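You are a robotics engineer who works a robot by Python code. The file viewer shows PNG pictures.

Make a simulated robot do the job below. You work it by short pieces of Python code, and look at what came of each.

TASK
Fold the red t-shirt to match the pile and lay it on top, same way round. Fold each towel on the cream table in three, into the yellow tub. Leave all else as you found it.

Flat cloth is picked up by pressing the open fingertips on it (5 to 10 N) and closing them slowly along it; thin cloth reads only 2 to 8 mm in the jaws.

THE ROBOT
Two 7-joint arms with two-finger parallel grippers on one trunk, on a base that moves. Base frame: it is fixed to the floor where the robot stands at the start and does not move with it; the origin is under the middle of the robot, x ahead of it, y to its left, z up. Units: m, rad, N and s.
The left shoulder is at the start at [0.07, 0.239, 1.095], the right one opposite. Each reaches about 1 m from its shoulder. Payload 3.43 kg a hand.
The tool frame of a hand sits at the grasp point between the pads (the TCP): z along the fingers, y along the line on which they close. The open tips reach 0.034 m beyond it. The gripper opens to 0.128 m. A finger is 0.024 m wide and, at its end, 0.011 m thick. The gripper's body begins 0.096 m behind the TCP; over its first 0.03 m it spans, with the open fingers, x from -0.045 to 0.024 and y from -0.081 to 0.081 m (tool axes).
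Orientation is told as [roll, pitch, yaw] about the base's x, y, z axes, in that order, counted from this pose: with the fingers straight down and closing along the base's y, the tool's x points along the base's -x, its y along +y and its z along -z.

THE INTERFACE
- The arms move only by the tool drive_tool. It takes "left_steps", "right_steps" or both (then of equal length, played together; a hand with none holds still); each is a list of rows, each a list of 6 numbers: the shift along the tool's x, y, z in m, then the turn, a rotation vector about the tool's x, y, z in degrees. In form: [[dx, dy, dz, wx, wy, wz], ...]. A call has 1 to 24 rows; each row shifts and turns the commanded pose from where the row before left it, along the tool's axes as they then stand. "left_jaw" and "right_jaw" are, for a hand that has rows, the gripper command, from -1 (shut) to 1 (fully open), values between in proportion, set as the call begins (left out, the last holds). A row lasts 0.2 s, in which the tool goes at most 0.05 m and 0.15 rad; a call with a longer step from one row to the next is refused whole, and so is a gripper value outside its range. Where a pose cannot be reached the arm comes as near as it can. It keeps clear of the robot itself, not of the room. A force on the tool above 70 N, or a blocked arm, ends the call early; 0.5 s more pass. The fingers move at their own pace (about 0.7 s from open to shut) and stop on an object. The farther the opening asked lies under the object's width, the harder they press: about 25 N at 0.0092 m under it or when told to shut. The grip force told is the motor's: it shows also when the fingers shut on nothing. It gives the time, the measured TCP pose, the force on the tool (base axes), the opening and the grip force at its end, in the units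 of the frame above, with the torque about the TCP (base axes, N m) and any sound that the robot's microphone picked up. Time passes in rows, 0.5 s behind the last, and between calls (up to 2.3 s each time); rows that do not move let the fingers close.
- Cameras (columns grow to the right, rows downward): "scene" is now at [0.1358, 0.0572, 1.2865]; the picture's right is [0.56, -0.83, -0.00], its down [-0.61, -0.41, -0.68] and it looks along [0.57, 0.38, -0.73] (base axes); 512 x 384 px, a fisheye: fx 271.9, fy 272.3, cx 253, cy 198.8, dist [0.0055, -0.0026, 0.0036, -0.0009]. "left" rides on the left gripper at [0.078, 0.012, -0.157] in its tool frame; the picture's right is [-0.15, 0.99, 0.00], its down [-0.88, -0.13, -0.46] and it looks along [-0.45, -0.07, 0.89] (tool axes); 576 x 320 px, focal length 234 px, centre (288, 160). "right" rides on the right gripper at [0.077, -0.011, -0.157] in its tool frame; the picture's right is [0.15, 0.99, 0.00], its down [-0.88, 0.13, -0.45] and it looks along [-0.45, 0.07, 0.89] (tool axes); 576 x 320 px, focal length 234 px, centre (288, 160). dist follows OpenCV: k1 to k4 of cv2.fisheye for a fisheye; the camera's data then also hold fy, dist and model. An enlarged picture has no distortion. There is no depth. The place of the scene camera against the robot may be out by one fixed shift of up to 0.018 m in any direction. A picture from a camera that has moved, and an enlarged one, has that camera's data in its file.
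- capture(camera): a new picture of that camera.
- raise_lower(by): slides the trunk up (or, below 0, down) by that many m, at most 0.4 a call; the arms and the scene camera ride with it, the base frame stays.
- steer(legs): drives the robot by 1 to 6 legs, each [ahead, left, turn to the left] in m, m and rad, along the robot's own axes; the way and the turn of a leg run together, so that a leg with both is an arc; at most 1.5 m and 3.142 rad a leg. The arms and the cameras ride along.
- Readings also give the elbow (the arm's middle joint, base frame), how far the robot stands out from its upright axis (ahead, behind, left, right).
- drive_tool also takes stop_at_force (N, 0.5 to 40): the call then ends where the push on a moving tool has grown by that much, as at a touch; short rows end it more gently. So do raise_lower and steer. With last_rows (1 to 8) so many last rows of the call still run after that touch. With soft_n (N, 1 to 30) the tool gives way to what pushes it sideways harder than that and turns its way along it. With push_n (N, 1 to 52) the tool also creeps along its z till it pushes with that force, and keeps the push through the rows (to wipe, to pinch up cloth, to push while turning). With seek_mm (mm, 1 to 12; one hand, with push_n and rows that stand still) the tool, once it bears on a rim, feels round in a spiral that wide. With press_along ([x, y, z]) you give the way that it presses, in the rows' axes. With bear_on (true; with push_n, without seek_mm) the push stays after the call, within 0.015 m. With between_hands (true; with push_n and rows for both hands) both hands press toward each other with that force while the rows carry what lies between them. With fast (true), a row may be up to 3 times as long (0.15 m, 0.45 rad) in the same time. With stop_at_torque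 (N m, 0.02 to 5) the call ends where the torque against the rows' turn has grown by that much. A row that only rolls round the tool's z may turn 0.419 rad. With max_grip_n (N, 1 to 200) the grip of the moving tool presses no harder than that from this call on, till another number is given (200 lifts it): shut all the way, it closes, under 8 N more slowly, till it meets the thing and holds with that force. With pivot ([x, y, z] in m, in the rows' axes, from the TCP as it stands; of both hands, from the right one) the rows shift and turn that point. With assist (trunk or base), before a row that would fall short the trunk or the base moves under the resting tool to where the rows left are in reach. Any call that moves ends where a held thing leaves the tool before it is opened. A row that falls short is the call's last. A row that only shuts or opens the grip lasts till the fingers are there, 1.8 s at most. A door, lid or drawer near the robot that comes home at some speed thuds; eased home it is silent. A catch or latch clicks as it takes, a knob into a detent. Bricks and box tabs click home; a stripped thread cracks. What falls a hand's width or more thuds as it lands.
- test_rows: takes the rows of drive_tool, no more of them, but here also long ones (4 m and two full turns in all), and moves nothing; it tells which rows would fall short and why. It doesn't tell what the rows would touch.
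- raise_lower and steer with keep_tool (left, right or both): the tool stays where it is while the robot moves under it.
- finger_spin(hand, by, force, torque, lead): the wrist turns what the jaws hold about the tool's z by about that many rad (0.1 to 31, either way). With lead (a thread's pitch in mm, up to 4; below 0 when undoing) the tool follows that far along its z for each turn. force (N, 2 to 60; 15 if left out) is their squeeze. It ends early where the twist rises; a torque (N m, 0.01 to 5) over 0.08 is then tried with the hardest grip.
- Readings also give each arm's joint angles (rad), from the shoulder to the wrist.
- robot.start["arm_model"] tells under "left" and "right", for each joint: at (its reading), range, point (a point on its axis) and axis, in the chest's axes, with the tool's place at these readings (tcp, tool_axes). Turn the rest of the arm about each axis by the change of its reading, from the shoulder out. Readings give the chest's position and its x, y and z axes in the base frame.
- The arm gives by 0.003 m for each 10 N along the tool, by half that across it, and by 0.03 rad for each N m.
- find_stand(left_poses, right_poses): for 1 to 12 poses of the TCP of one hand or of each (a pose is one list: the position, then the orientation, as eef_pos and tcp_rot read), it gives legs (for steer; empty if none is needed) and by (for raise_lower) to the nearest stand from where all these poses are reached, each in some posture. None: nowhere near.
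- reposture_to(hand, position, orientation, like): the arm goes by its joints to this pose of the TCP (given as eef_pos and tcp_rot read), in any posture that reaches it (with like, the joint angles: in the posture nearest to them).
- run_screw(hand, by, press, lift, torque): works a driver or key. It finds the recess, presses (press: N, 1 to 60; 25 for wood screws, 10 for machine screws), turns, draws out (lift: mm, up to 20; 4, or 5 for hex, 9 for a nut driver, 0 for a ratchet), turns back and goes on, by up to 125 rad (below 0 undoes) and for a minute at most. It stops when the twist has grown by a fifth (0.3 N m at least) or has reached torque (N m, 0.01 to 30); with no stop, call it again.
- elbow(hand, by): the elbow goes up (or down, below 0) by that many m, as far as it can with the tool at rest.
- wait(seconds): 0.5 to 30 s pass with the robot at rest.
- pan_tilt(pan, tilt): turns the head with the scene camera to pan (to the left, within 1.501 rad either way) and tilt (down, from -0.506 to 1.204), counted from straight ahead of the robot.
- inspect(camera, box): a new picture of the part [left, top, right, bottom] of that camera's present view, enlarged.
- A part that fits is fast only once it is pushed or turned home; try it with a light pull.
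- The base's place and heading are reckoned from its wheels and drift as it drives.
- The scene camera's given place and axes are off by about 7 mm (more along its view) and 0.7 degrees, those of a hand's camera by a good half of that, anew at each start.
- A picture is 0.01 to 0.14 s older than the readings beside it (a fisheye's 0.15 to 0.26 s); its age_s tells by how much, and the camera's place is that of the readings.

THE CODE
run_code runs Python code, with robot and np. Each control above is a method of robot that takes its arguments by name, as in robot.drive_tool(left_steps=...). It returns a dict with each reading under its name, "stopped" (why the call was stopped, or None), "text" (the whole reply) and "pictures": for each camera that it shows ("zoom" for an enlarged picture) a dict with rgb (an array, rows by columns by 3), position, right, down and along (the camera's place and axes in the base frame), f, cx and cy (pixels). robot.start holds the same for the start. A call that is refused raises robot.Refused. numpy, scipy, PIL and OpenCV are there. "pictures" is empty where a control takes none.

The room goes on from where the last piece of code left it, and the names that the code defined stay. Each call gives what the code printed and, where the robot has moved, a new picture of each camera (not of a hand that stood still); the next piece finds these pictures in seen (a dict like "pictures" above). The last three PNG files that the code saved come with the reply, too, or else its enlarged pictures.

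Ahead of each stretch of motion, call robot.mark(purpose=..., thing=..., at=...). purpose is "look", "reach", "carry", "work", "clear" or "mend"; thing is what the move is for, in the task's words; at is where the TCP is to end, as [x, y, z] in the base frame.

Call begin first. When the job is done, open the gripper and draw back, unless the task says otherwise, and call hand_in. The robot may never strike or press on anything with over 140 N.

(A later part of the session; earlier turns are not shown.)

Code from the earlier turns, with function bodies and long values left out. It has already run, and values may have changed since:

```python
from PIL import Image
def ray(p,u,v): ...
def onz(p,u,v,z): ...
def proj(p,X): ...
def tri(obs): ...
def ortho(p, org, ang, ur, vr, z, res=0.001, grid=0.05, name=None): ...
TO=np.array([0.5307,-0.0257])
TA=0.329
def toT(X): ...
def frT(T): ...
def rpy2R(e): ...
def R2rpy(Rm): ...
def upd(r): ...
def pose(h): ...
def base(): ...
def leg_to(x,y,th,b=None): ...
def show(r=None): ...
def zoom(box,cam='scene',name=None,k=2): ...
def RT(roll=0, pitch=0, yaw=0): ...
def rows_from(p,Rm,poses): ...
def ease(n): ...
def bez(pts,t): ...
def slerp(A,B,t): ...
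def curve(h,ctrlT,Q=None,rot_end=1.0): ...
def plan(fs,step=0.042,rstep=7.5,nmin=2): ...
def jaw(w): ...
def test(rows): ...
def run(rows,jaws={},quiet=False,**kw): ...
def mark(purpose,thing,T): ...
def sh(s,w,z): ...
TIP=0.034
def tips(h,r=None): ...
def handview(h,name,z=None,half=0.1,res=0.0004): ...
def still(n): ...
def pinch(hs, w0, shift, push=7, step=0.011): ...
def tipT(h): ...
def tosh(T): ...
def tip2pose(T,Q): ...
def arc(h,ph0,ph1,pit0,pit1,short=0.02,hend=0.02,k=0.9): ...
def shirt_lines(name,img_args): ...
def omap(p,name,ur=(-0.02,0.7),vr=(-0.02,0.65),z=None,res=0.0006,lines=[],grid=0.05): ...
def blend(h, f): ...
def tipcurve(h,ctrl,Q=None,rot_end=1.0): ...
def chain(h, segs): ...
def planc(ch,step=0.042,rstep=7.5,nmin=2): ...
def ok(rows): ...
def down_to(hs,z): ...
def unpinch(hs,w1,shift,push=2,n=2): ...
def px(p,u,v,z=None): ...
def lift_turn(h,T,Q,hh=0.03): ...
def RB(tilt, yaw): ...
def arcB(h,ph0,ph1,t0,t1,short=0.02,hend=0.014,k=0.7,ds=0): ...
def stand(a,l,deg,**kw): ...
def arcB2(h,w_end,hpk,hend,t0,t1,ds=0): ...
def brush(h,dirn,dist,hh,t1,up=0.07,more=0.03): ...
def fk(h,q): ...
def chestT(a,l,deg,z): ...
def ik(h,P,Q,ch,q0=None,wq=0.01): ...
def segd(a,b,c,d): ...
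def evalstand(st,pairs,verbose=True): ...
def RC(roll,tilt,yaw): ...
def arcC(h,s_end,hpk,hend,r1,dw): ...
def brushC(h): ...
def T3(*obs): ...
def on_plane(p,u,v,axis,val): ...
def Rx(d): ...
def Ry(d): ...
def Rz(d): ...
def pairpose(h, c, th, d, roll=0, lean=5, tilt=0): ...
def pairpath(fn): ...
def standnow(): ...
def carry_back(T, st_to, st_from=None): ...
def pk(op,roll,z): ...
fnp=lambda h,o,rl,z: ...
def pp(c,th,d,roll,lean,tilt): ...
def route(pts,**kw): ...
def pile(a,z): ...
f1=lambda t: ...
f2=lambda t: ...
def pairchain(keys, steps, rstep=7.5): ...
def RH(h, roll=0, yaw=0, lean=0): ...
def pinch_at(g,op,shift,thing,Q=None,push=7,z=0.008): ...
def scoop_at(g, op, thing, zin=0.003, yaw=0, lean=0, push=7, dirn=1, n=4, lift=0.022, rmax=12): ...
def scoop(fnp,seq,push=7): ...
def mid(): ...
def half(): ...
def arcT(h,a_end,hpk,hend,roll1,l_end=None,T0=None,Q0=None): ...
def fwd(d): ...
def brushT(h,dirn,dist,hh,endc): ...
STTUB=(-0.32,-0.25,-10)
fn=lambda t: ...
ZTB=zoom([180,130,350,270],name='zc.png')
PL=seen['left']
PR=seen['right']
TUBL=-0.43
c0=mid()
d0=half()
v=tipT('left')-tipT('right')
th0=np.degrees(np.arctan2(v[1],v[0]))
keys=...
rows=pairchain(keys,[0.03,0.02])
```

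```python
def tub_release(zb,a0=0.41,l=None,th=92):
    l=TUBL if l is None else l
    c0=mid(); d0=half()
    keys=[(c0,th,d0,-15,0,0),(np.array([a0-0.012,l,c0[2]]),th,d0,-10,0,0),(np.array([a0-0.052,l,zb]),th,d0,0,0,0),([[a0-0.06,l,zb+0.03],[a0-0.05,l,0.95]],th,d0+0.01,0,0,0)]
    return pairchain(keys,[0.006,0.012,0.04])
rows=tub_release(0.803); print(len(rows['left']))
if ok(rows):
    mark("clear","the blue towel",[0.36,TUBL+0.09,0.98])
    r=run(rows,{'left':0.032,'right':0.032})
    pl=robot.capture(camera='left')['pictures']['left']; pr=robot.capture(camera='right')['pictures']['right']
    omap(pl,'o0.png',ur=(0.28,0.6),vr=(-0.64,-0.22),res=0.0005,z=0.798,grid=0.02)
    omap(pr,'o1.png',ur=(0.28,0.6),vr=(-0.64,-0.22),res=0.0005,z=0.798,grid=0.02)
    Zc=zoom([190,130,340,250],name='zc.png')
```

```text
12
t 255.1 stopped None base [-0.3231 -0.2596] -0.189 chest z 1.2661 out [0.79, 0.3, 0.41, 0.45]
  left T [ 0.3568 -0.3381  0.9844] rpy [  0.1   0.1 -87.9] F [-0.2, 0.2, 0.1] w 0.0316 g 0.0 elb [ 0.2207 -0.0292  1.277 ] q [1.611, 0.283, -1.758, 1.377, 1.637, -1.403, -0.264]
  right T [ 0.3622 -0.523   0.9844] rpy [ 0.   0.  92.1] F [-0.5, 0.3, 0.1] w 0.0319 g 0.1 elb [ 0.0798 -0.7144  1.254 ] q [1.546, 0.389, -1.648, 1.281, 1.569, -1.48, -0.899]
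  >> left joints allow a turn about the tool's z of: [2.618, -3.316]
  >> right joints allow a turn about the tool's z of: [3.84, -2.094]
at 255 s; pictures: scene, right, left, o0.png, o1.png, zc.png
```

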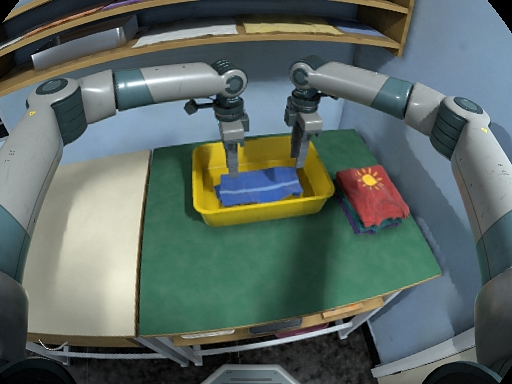

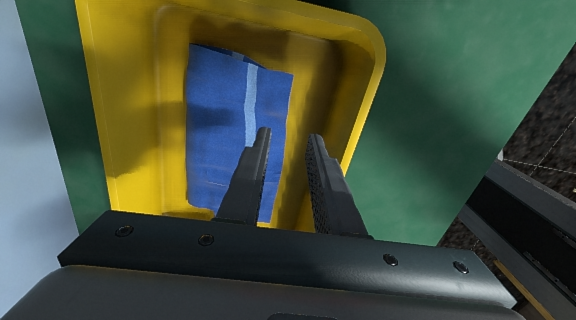

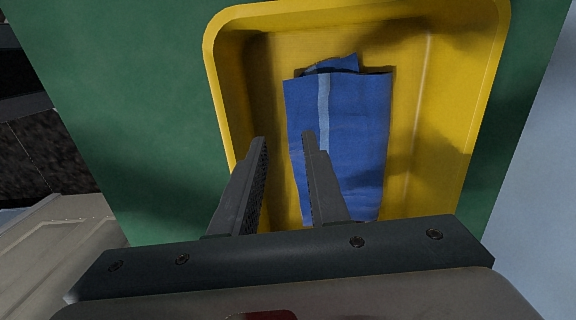

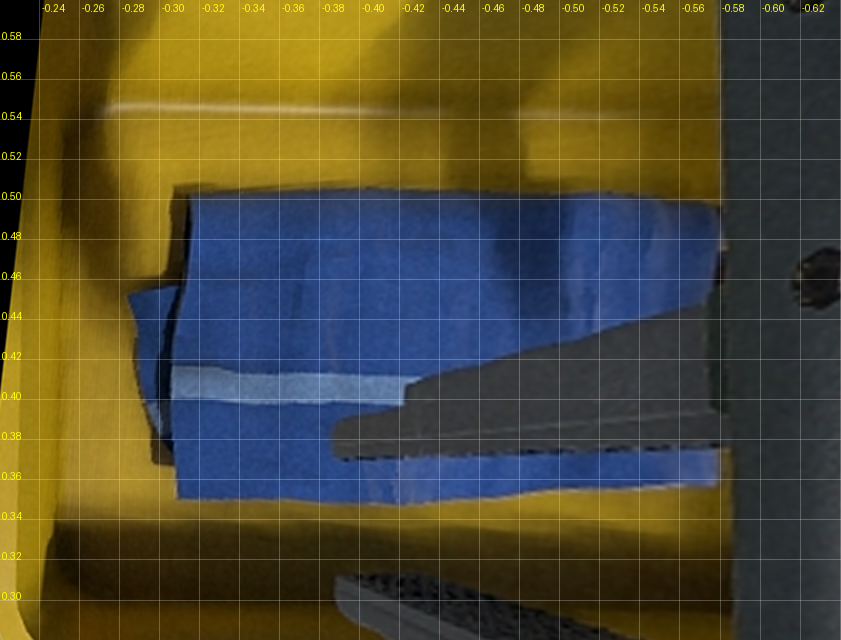

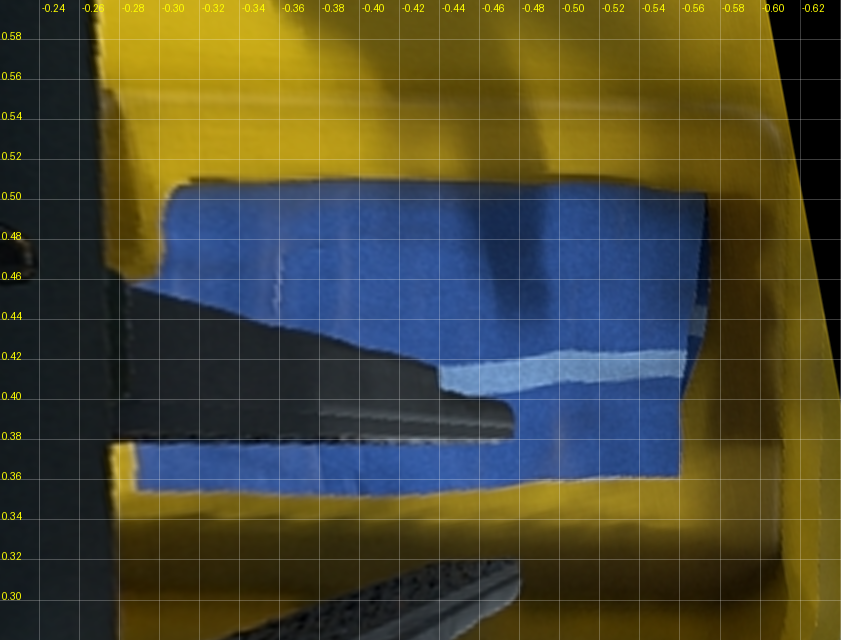

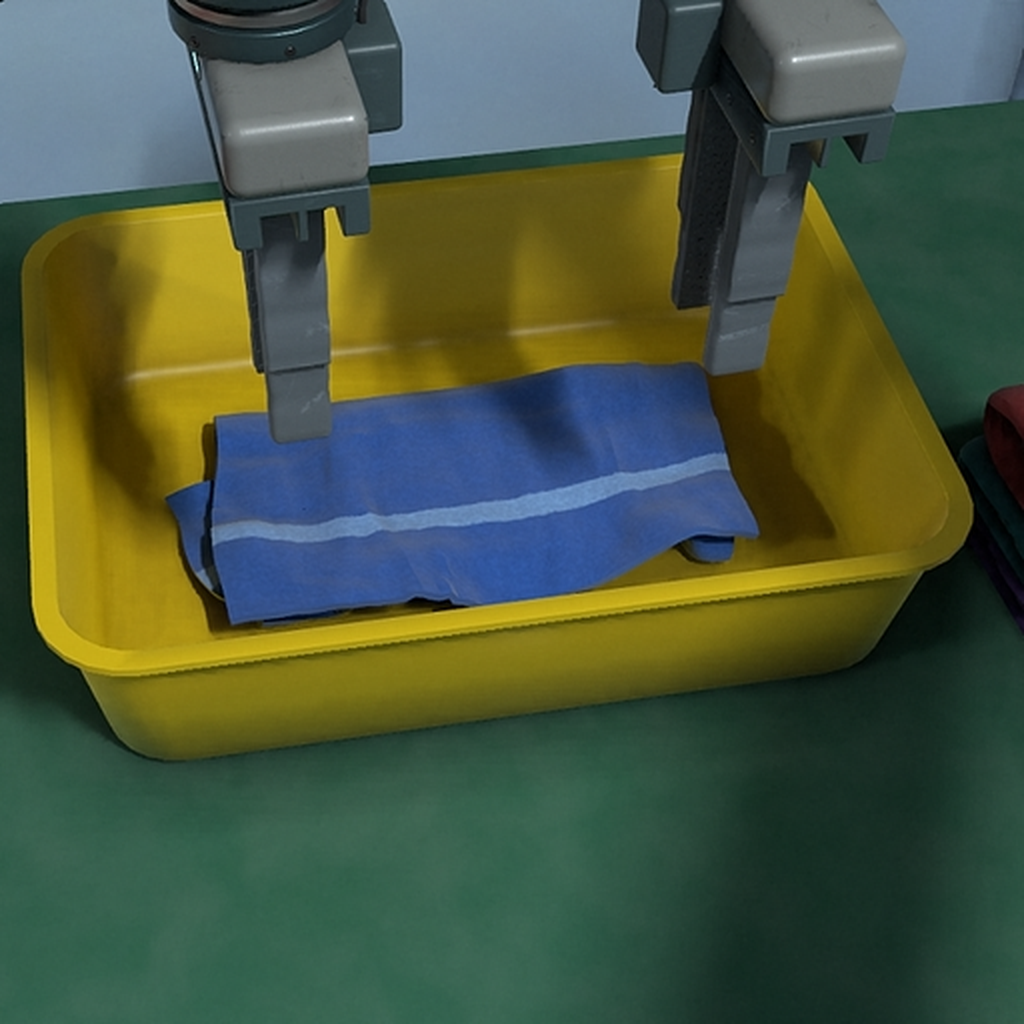

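```python
zl=zoom([265,35,415,120],'left','zl.png'); zr=zoom([170,25,320,110],'right','zr.png')
zs=zoom([205,160,265,220],name='zs.png')
```

```text
at 255 s; pictures: zl.png, zr.png, zs.png
```

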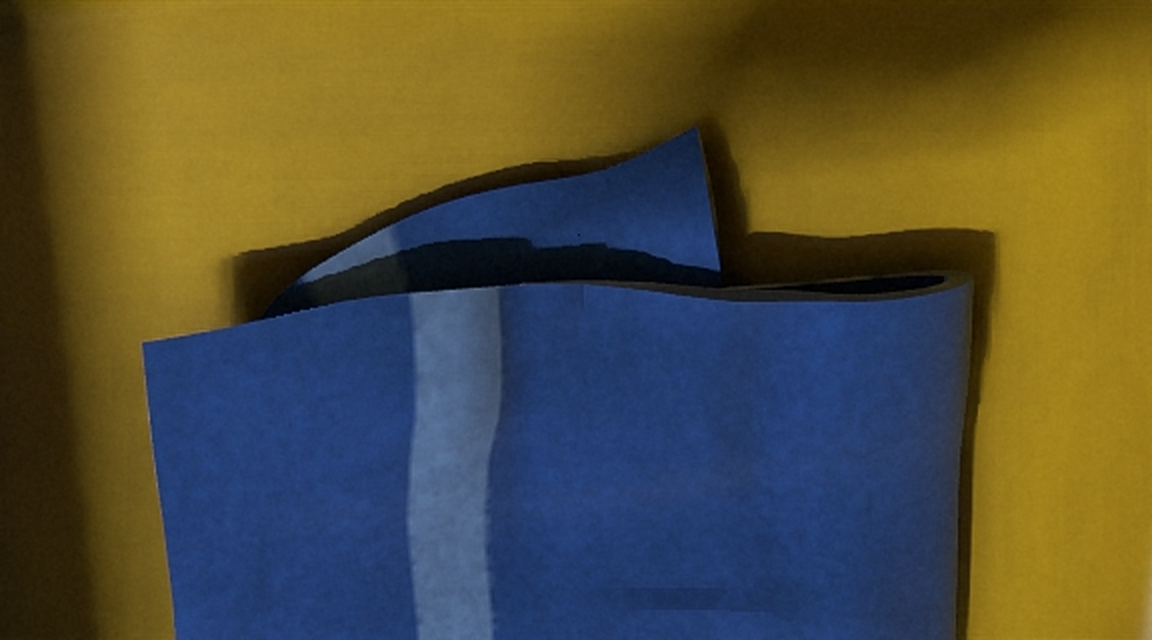

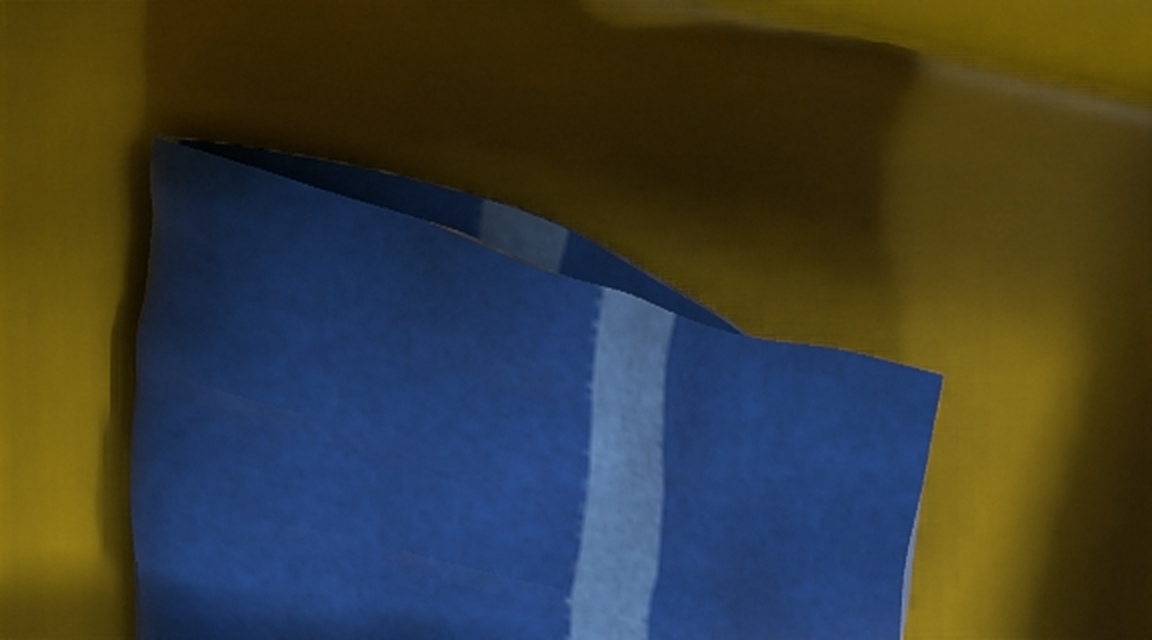

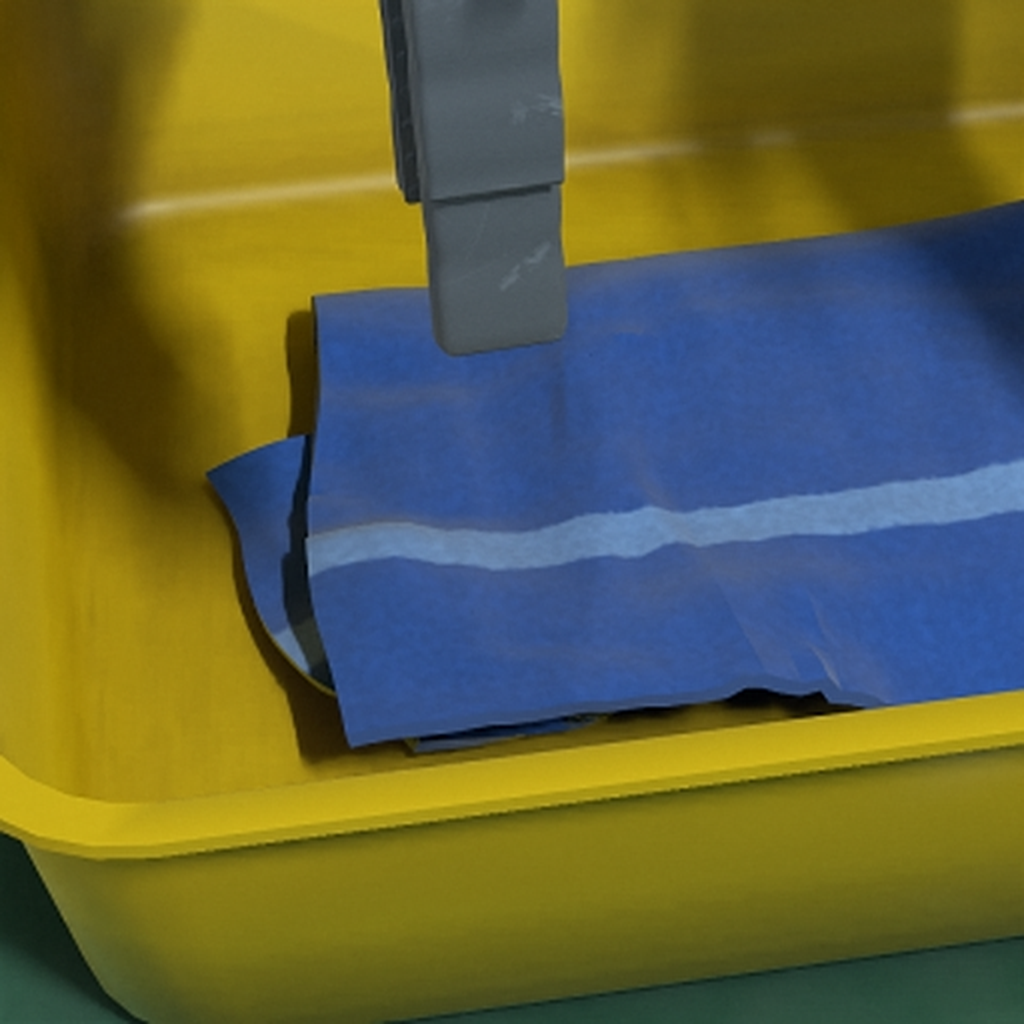

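```python
show()
p=robot.capture(camera='scene')['pictures']['scene']
Image.fromarray(p['rgb']).resize((1024,768),Image.LANCZOS).save('s.png')
pl=robot.capture(camera='left')['pictures']['left']
Image.fromarray(pl['rgb']).resize((1152,640),Image.LANCZOS).save('l.png')
pr=robot.capture(camera='right')['pictures']['right']
Image.fromarray(pr['rgb']).resize((1152,640),Image.LANCZOS).save('r.png')
```

```text
t 255.1 stopped None base [-0.3231 -0.2596] -0.189 chest z 1.2661 out [0.79, 0.3, 0.41, 0.45]
  left T [ 0.3568 -0.3381  0.9844] rpy [  0.1   0.1 -87.9] F [-0.2, 0.2, 0.1] w 0.0316 g 0.0 elb [ 0.2207 -0.0292  1.277 ] q [1.611, 0.283, -1.758, 1.377, 1.637, -1.403, -0.264]
  right T [ 0.3622 -0.523   0.9844] rpy [ 0.   0.  92.1] F [-0.5, 0.3, 0.1] w 0.0319 g 0.1 elb [ 0.0798 -0.7144  1.254 ] q [1.546, 0.389, -1.648, 1.281, 1.569, -1.48, -0.899]
  >> left joints allow a turn about the tool's z of: [2.618, -3.316]
  >> right joints allow a turn about the tool's z of: [3.84, -2.094]
at 255 s; pictures: s.png, l.png, r.png
```

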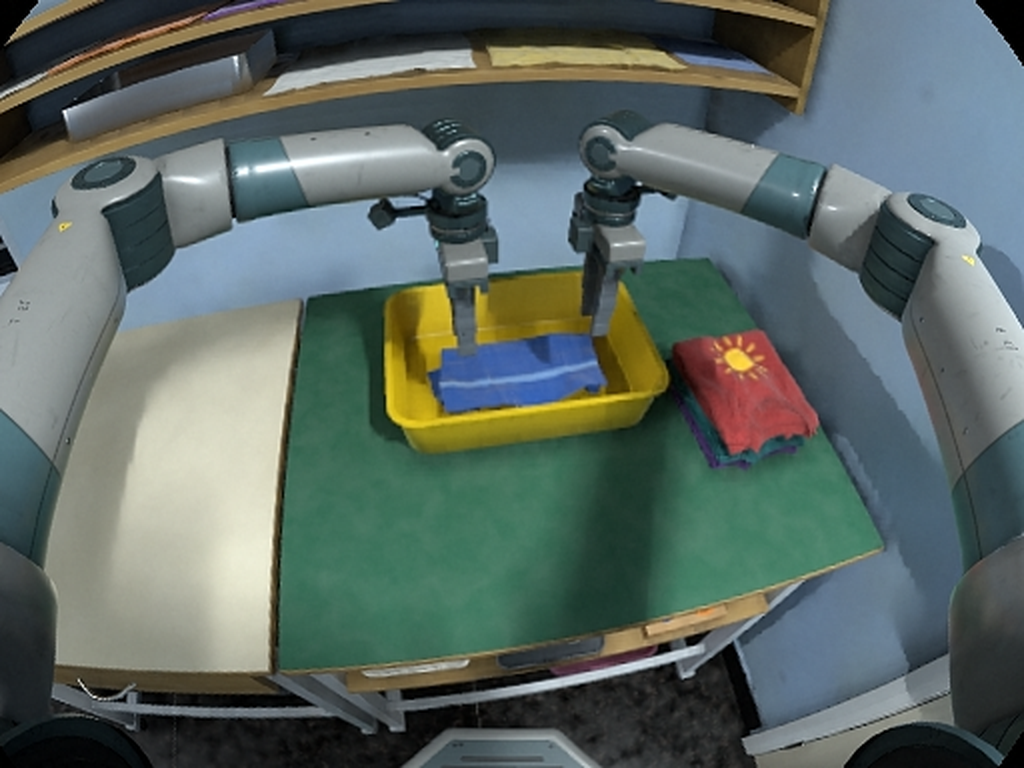

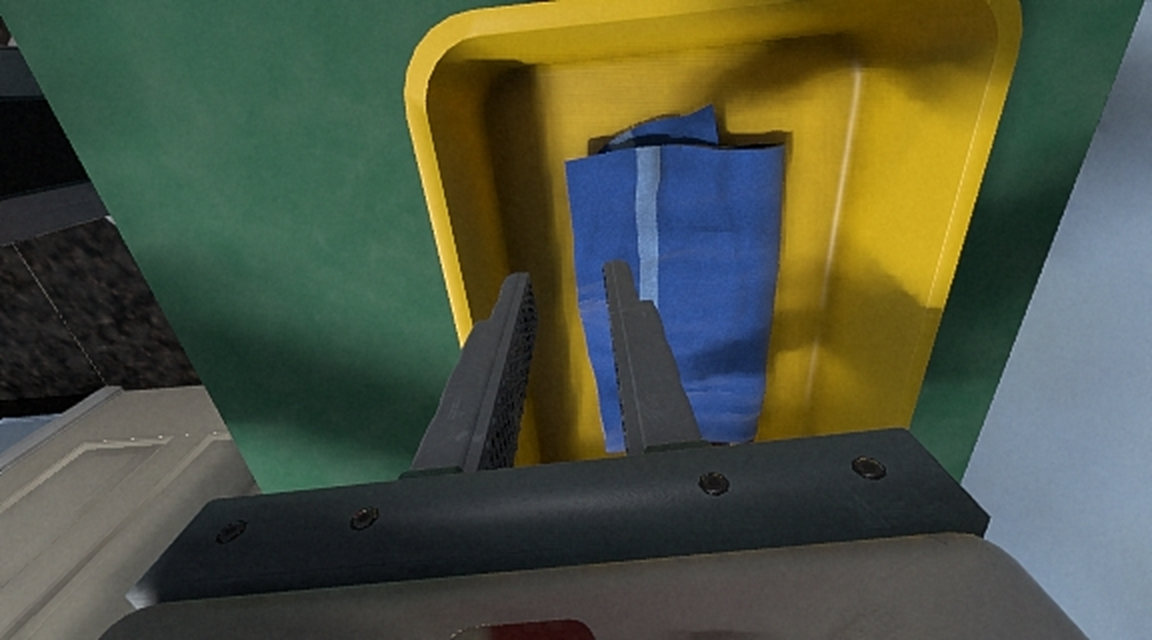

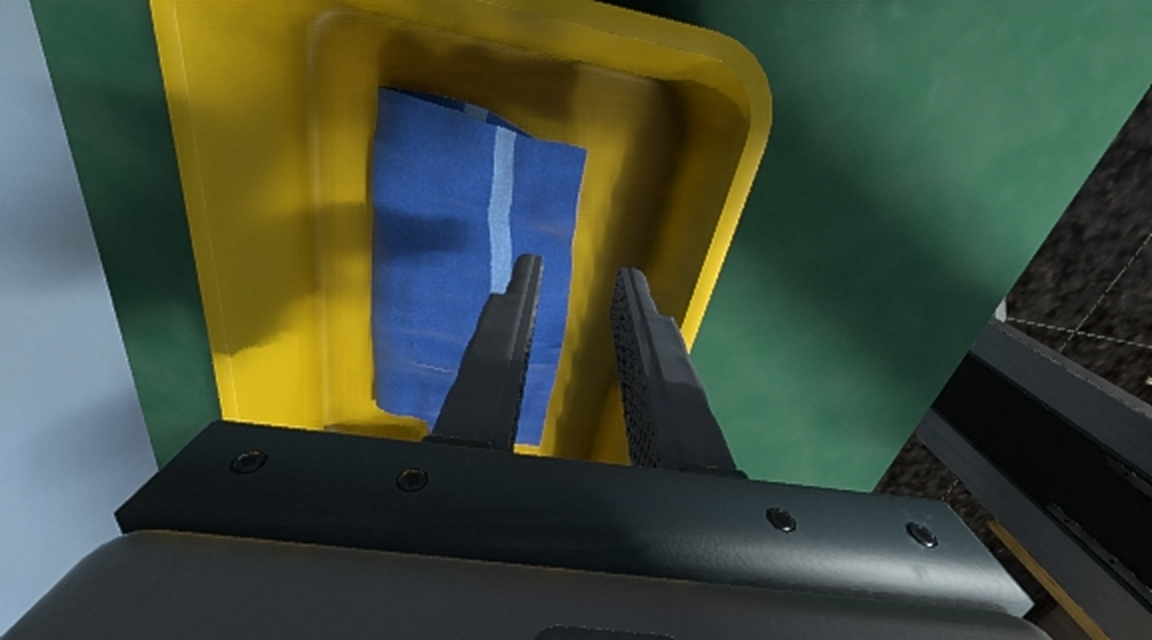

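```python
ortho(pl,TO,TA,(0.30,0.56),(-0.42,-0.20),0.792,res=0.0003,grid=0.02,name='o.png')
z=zoom([170,60,410,200],cam='left',name='z.png',k=2)
z2=zoom([195,150,275,215],cam='scene',name='z2.png',k=2)
print(z['rgb'].shape,z2['rgb'].shape)
```

```text
(320, 576, 3) (512, 512, 3)
at 255 s; pictures: o.png, z.png, z2.png
```

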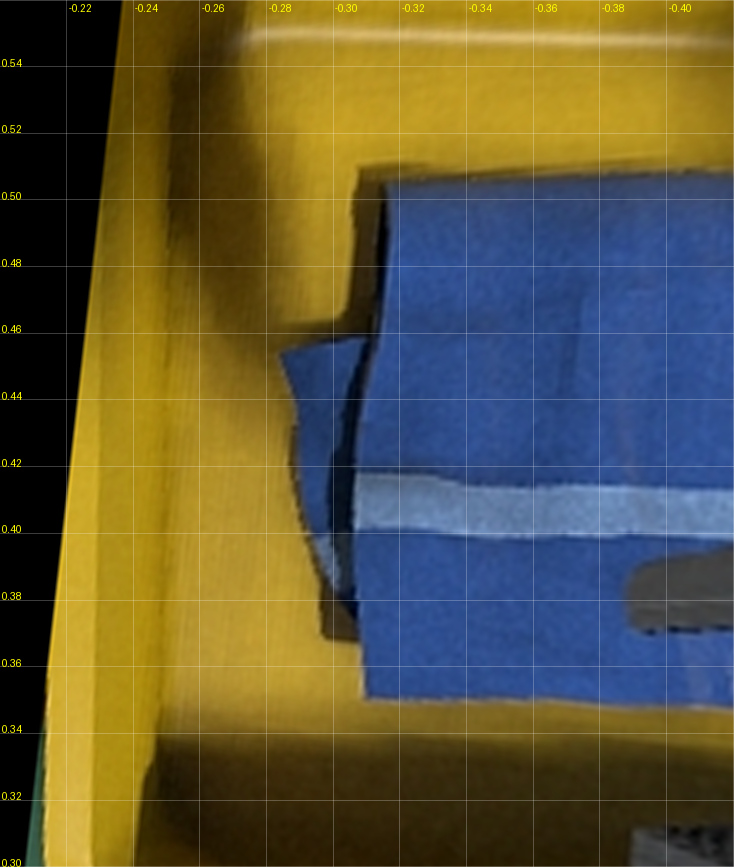

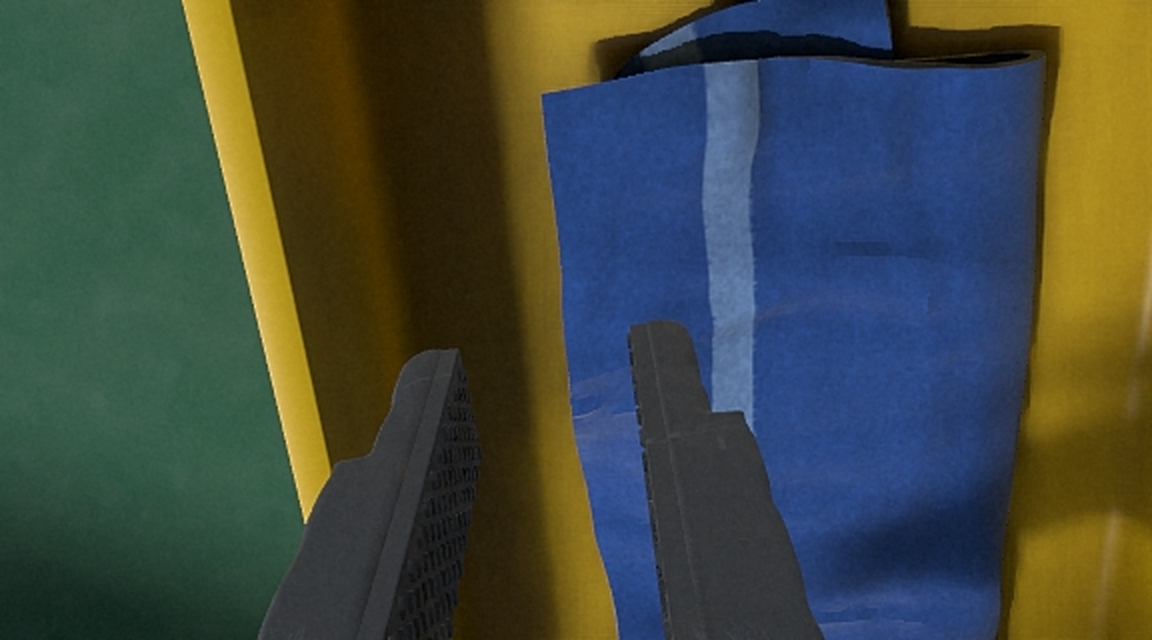

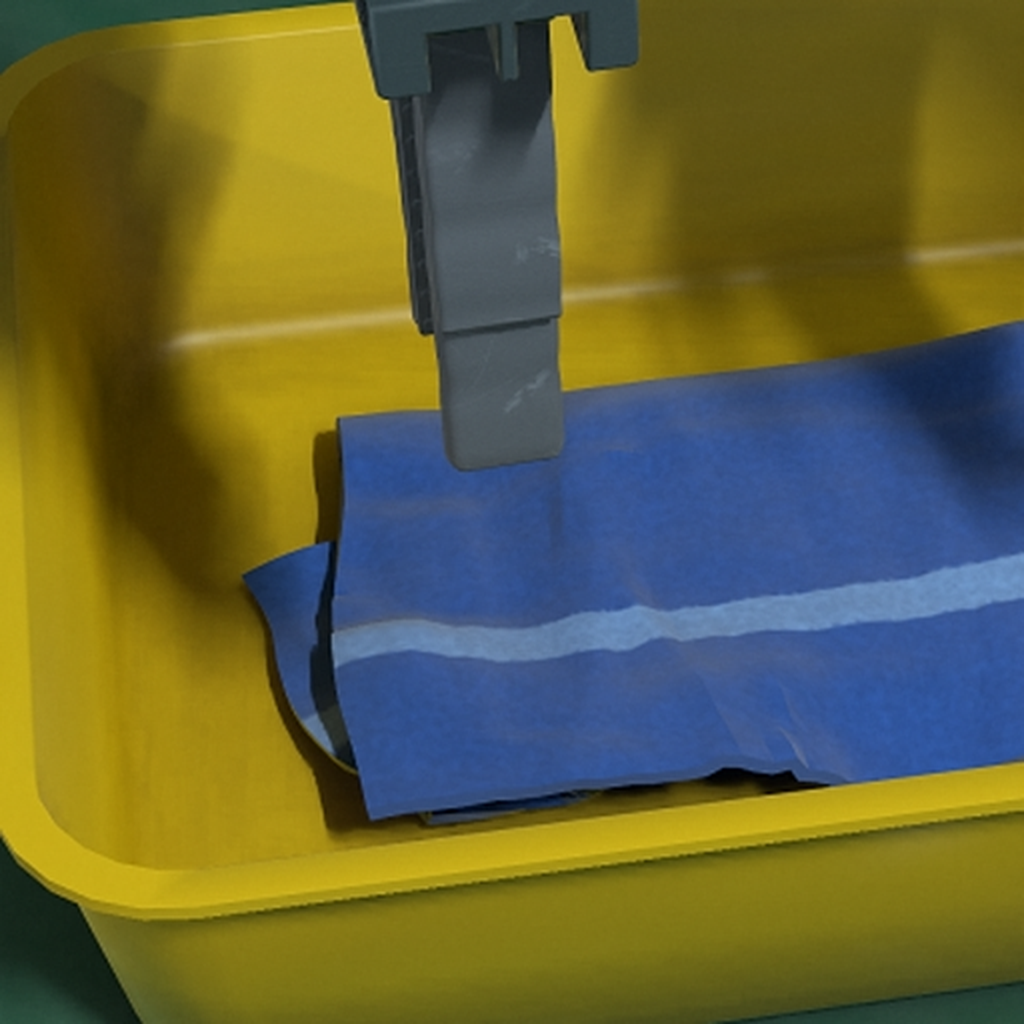

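```python
h='left'
ZF=0.786
P0=[0.446,-0.292,ZF+0.010]
rows=plan({h:tipcurve(h,[[0.44,-0.295,0.90],[0.446,-0.292,0.86],P0],RH(h,0))},step=0.035,nmin=5)
print(len(rows[h]))
if ok(rows):
    mark("mend","blue towel's inner corner in the tub",[0.484,-0.299,ZF+TIP+0.002])
    r=run(rows,{h:0.0},quiet=True)
    r=run({h:still(6)},push_n=5,quiet=True)
    print(r['left_wrist_force'],tipT(h),r['stopped'])
    handview(h,'h.png',z=0.79,half=0.08,res=0.0003)
```

```text
7
[-0.7, -0.1, 3.4] [ 0.4453 -0.2926  0.7932] None
at 258 s; pictures: scene, left, h.png
```

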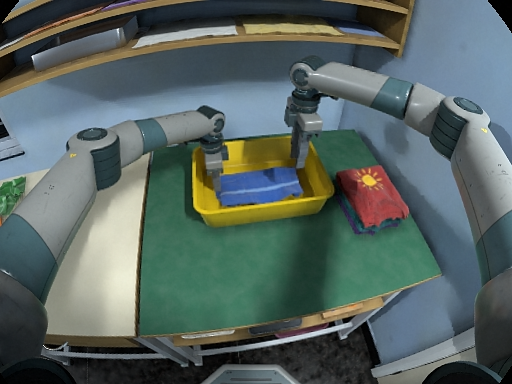

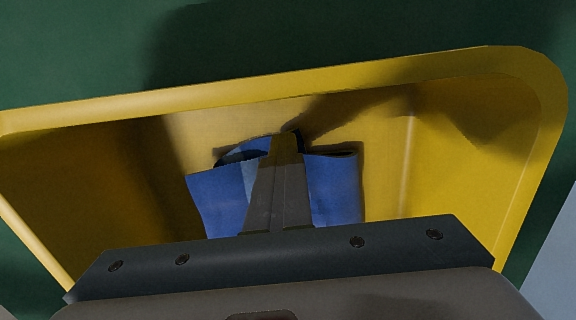

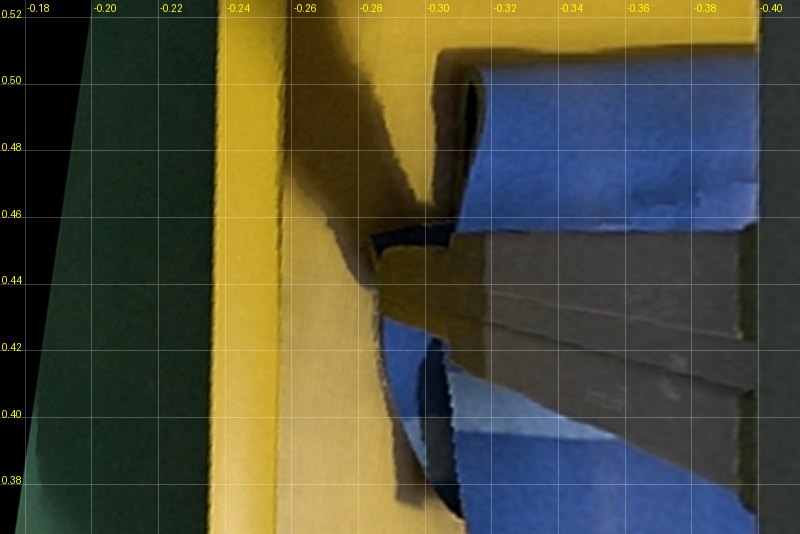

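```python
h='left'
rows=plan({h:tipcurve(h,[tipT(h)+[0.038,-0.007,0]])},step=0.008)
r=run(rows,push_n=5)
print(tipT(h))
handview(h,'h.png',z=0.79,half=0.10,res=0.0003)
z2=zoom([195,150,275,215],cam='scene',name='z2.png',k=2)
```

```text
t 260.7 stopped None base [-0.3231 -0.2596] -0.189 chest z 1.2681 out [0.87, 0.3, 0.3, 0.45]
  left T [ 0.485  -0.3007  0.8265] rpy [ -0.1  -0.2 -90. ] F [-2.5, 0.4, 5.3] w 0.0 g 19.1 elb [ 0.1911 -0.1501  1.159 ] q [1.321, -0.007, -1.705, 0.37, 1.604, -1.286, -0.995]
  right T [ 0.3617 -0.523   0.9846] rpy [-0.1  0.  92.1] F [-0.3, 0.0, 0.1] w 0.0319 g 0.1 elb [ 0.0798 -0.7144  1.255 ] q [1.545, 0.387, -1.648, 1.281, 1.567, -1.477, -0.901]
  >> left joints allow a turn about the tool's z of: [1.92, -4.189]
[ 0.485  -0.3009  0.7925]
at 261 s; pictures: scene, left, h.png, z2.png
```

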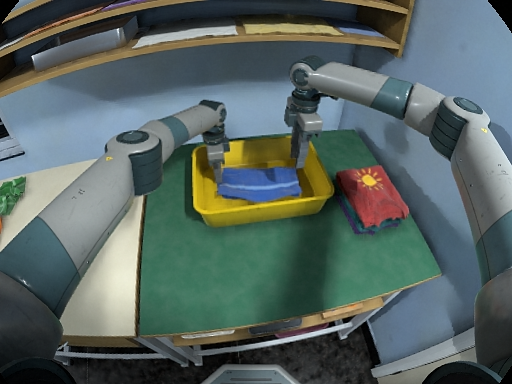

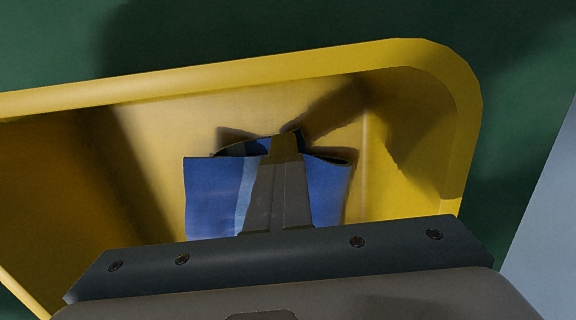

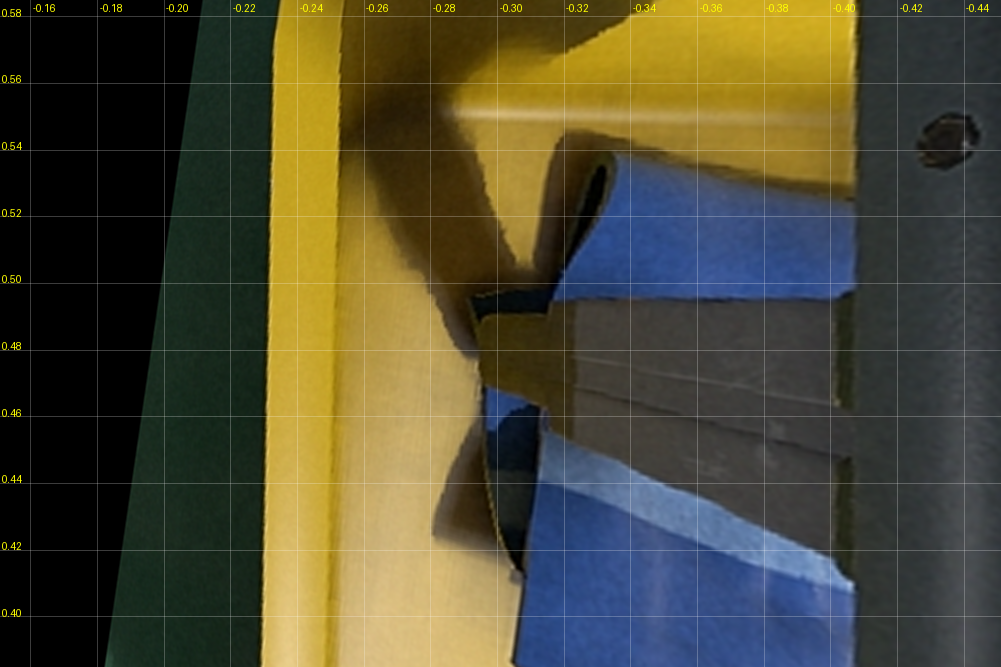

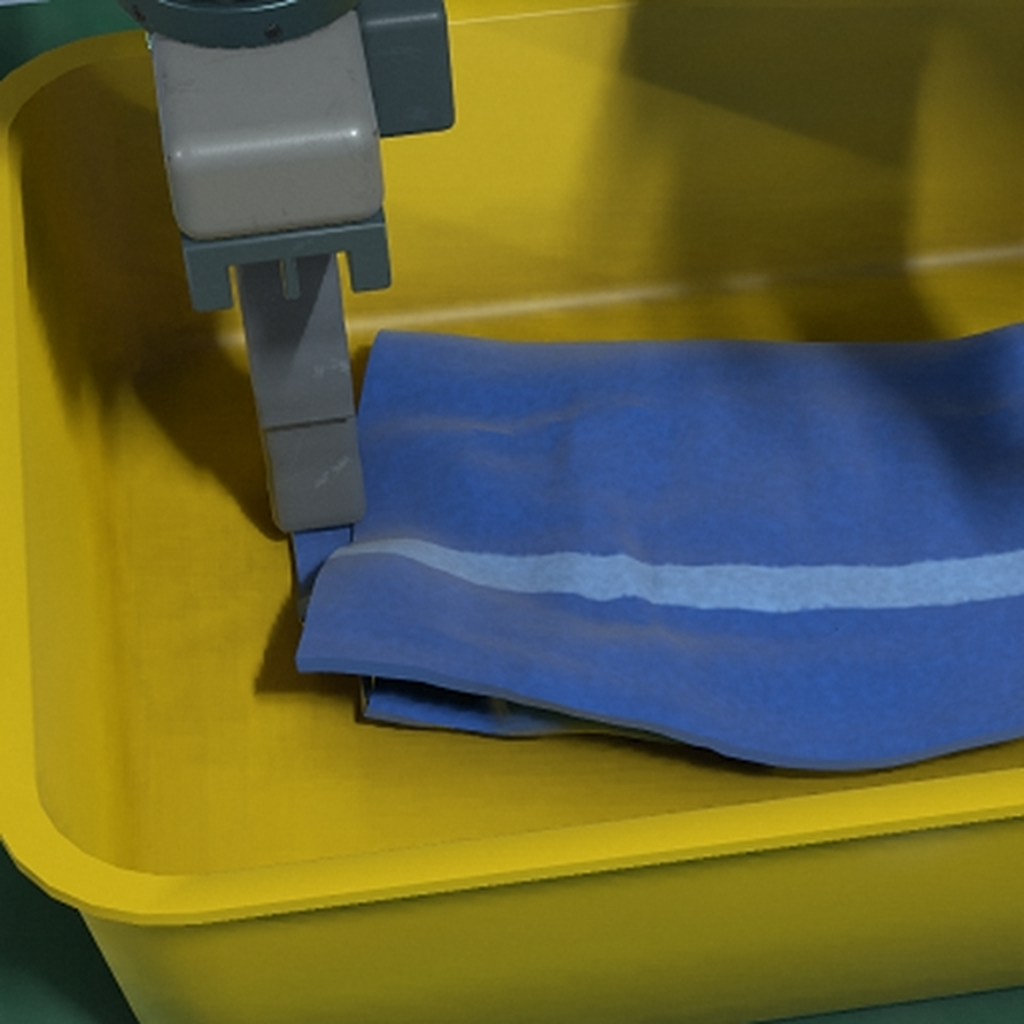

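```python
z2=zoom([212,178,256,206],cam='scene',name='z2.png',k=2)
z=zoom([170,110,370,220],cam='left',name='z.png',k=2)
pr=robot.capture(camera='right')['pictures']['right']
ortho(pr,TO,TA,(0.30,0.58),(-0.62,-0.26),0.797,res=0.0004,grid=0.02,name='o.png')
```

```text
at 261 s; pictures: z2.png, z.png, o.png
```

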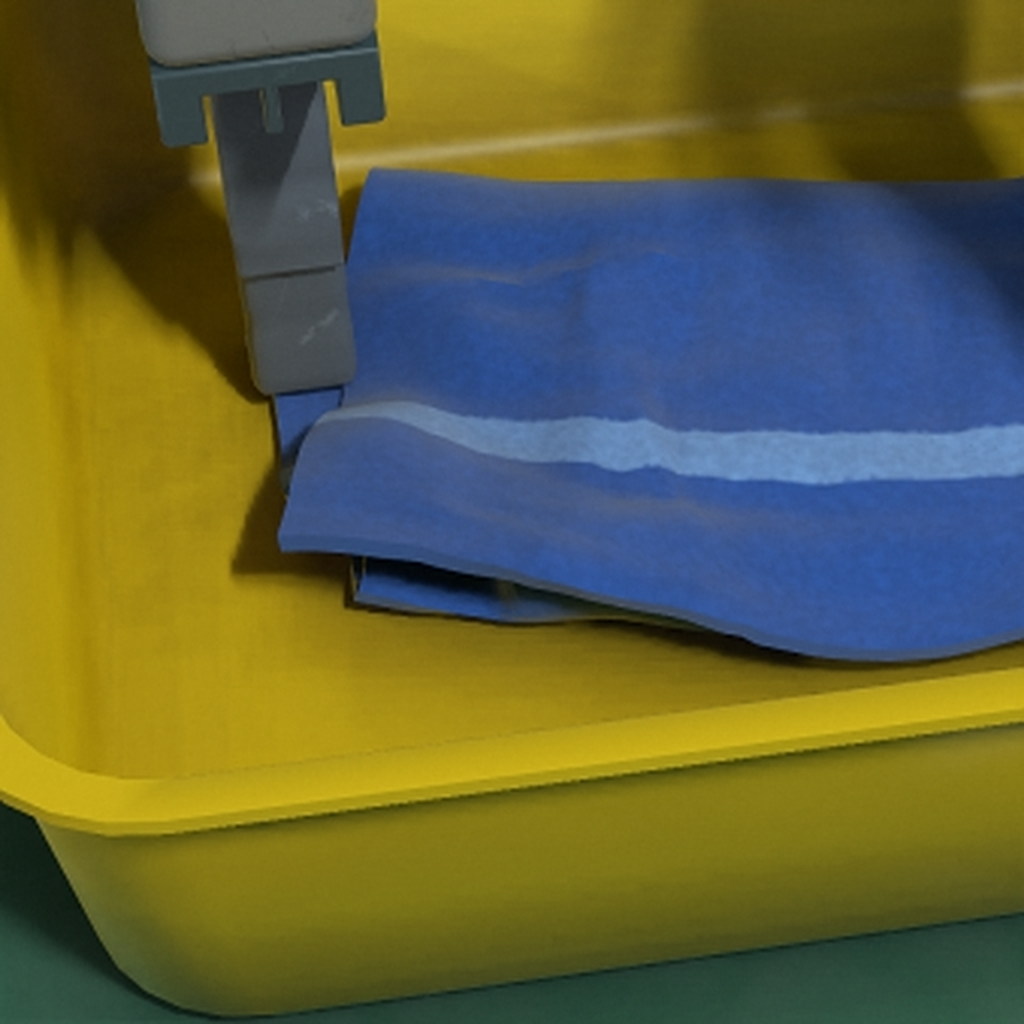

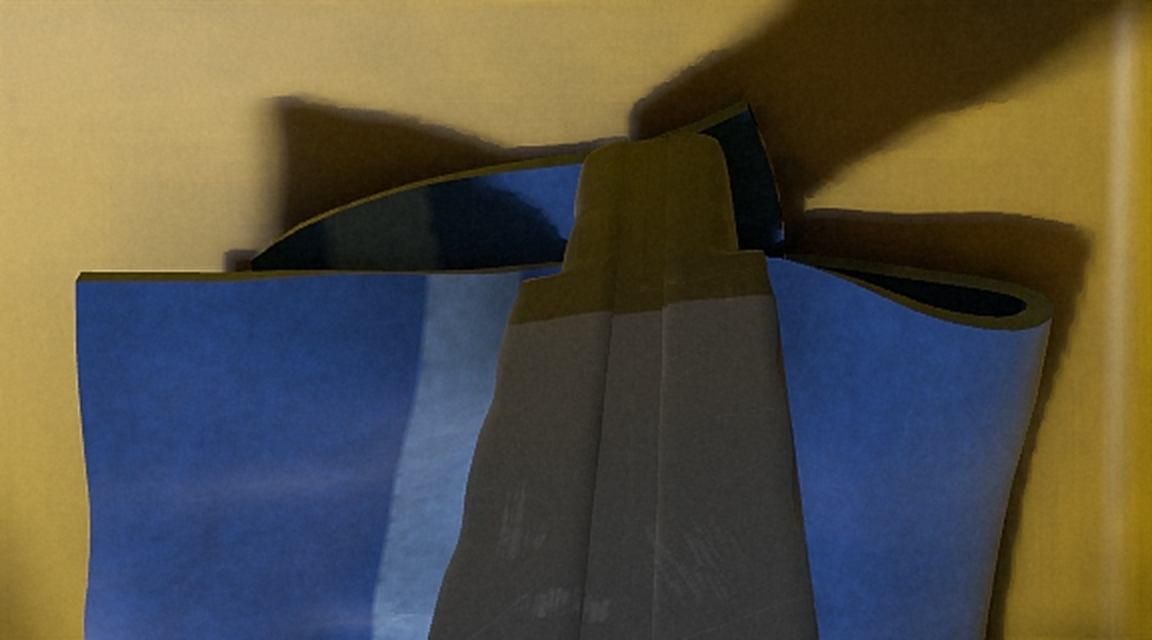

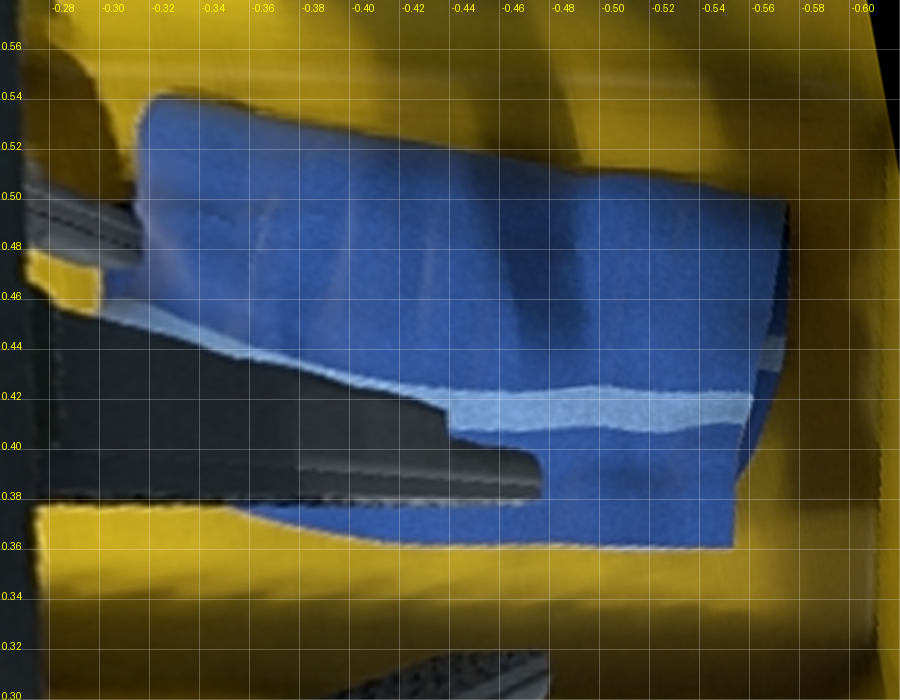

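```python
h='left'
mark("mend","blue towel in the tub",[0.447,-0.301,0.826])
rows=plan({h:tipcurve(h,[tipT(h)+[-0.039,-0.001,0]])},step=0.009)
r=run(rows,push_n=5,quiet=True)
T=tipT(h)
rows=plan({h:tipcurve(h,[T+[0,0.006,0.04],[0.42,-0.30,0.93],[0.36,-0.335,0.95]])},step=0.04,nmin=5)
mark("clear","blue towel in the tub",[0.36,-0.335,0.984])
if ok(rows): r=run(rows,{h:0.045})
pl=robot.capture(camera='left')['pictures']['left']
ortho(pl,TO,TA,(0.30,0.56),(-0.60,-0.22),0.797,res=0.0004,grid=0.02,name='o.png')
z2=zoom([195,140,325,215],cam='scene',name='z2.png',k=2)
```

```text
t 264.4 stopped None base [-0.3231 -0.2596] -0.189 chest z 1.2683 out [0.79, 0.3, 0.41, 0.45]
  left T [ 0.3602 -0.3345  0.983 ] rpy [ -0.1  -0.1 -89.8] F [-0.1, 0.0, -0.4] w 0.045 g 0.0 elb [ 0.2201 -0.0247  1.263 ] q [1.567, 0.293, -1.695, 1.367, 1.592, -1.443, -0.311]
  right T [ 0.3622 -0.5225  0.9844] rpy [ 0.   0.  92.1] F [-0.3, 0.0, -0.1] w 0.0319 g 0.1 elb [ 0.0798 -0.7144  1.255 ] q [1.545, 0.387, -1.648, 1.279, 1.567, -1.477, -0.899]
  >> left joints allow a turn about the tool's z of: [2.618, -3.316]
at 264 s; pictures: scene, left, o.png, z2.png
```

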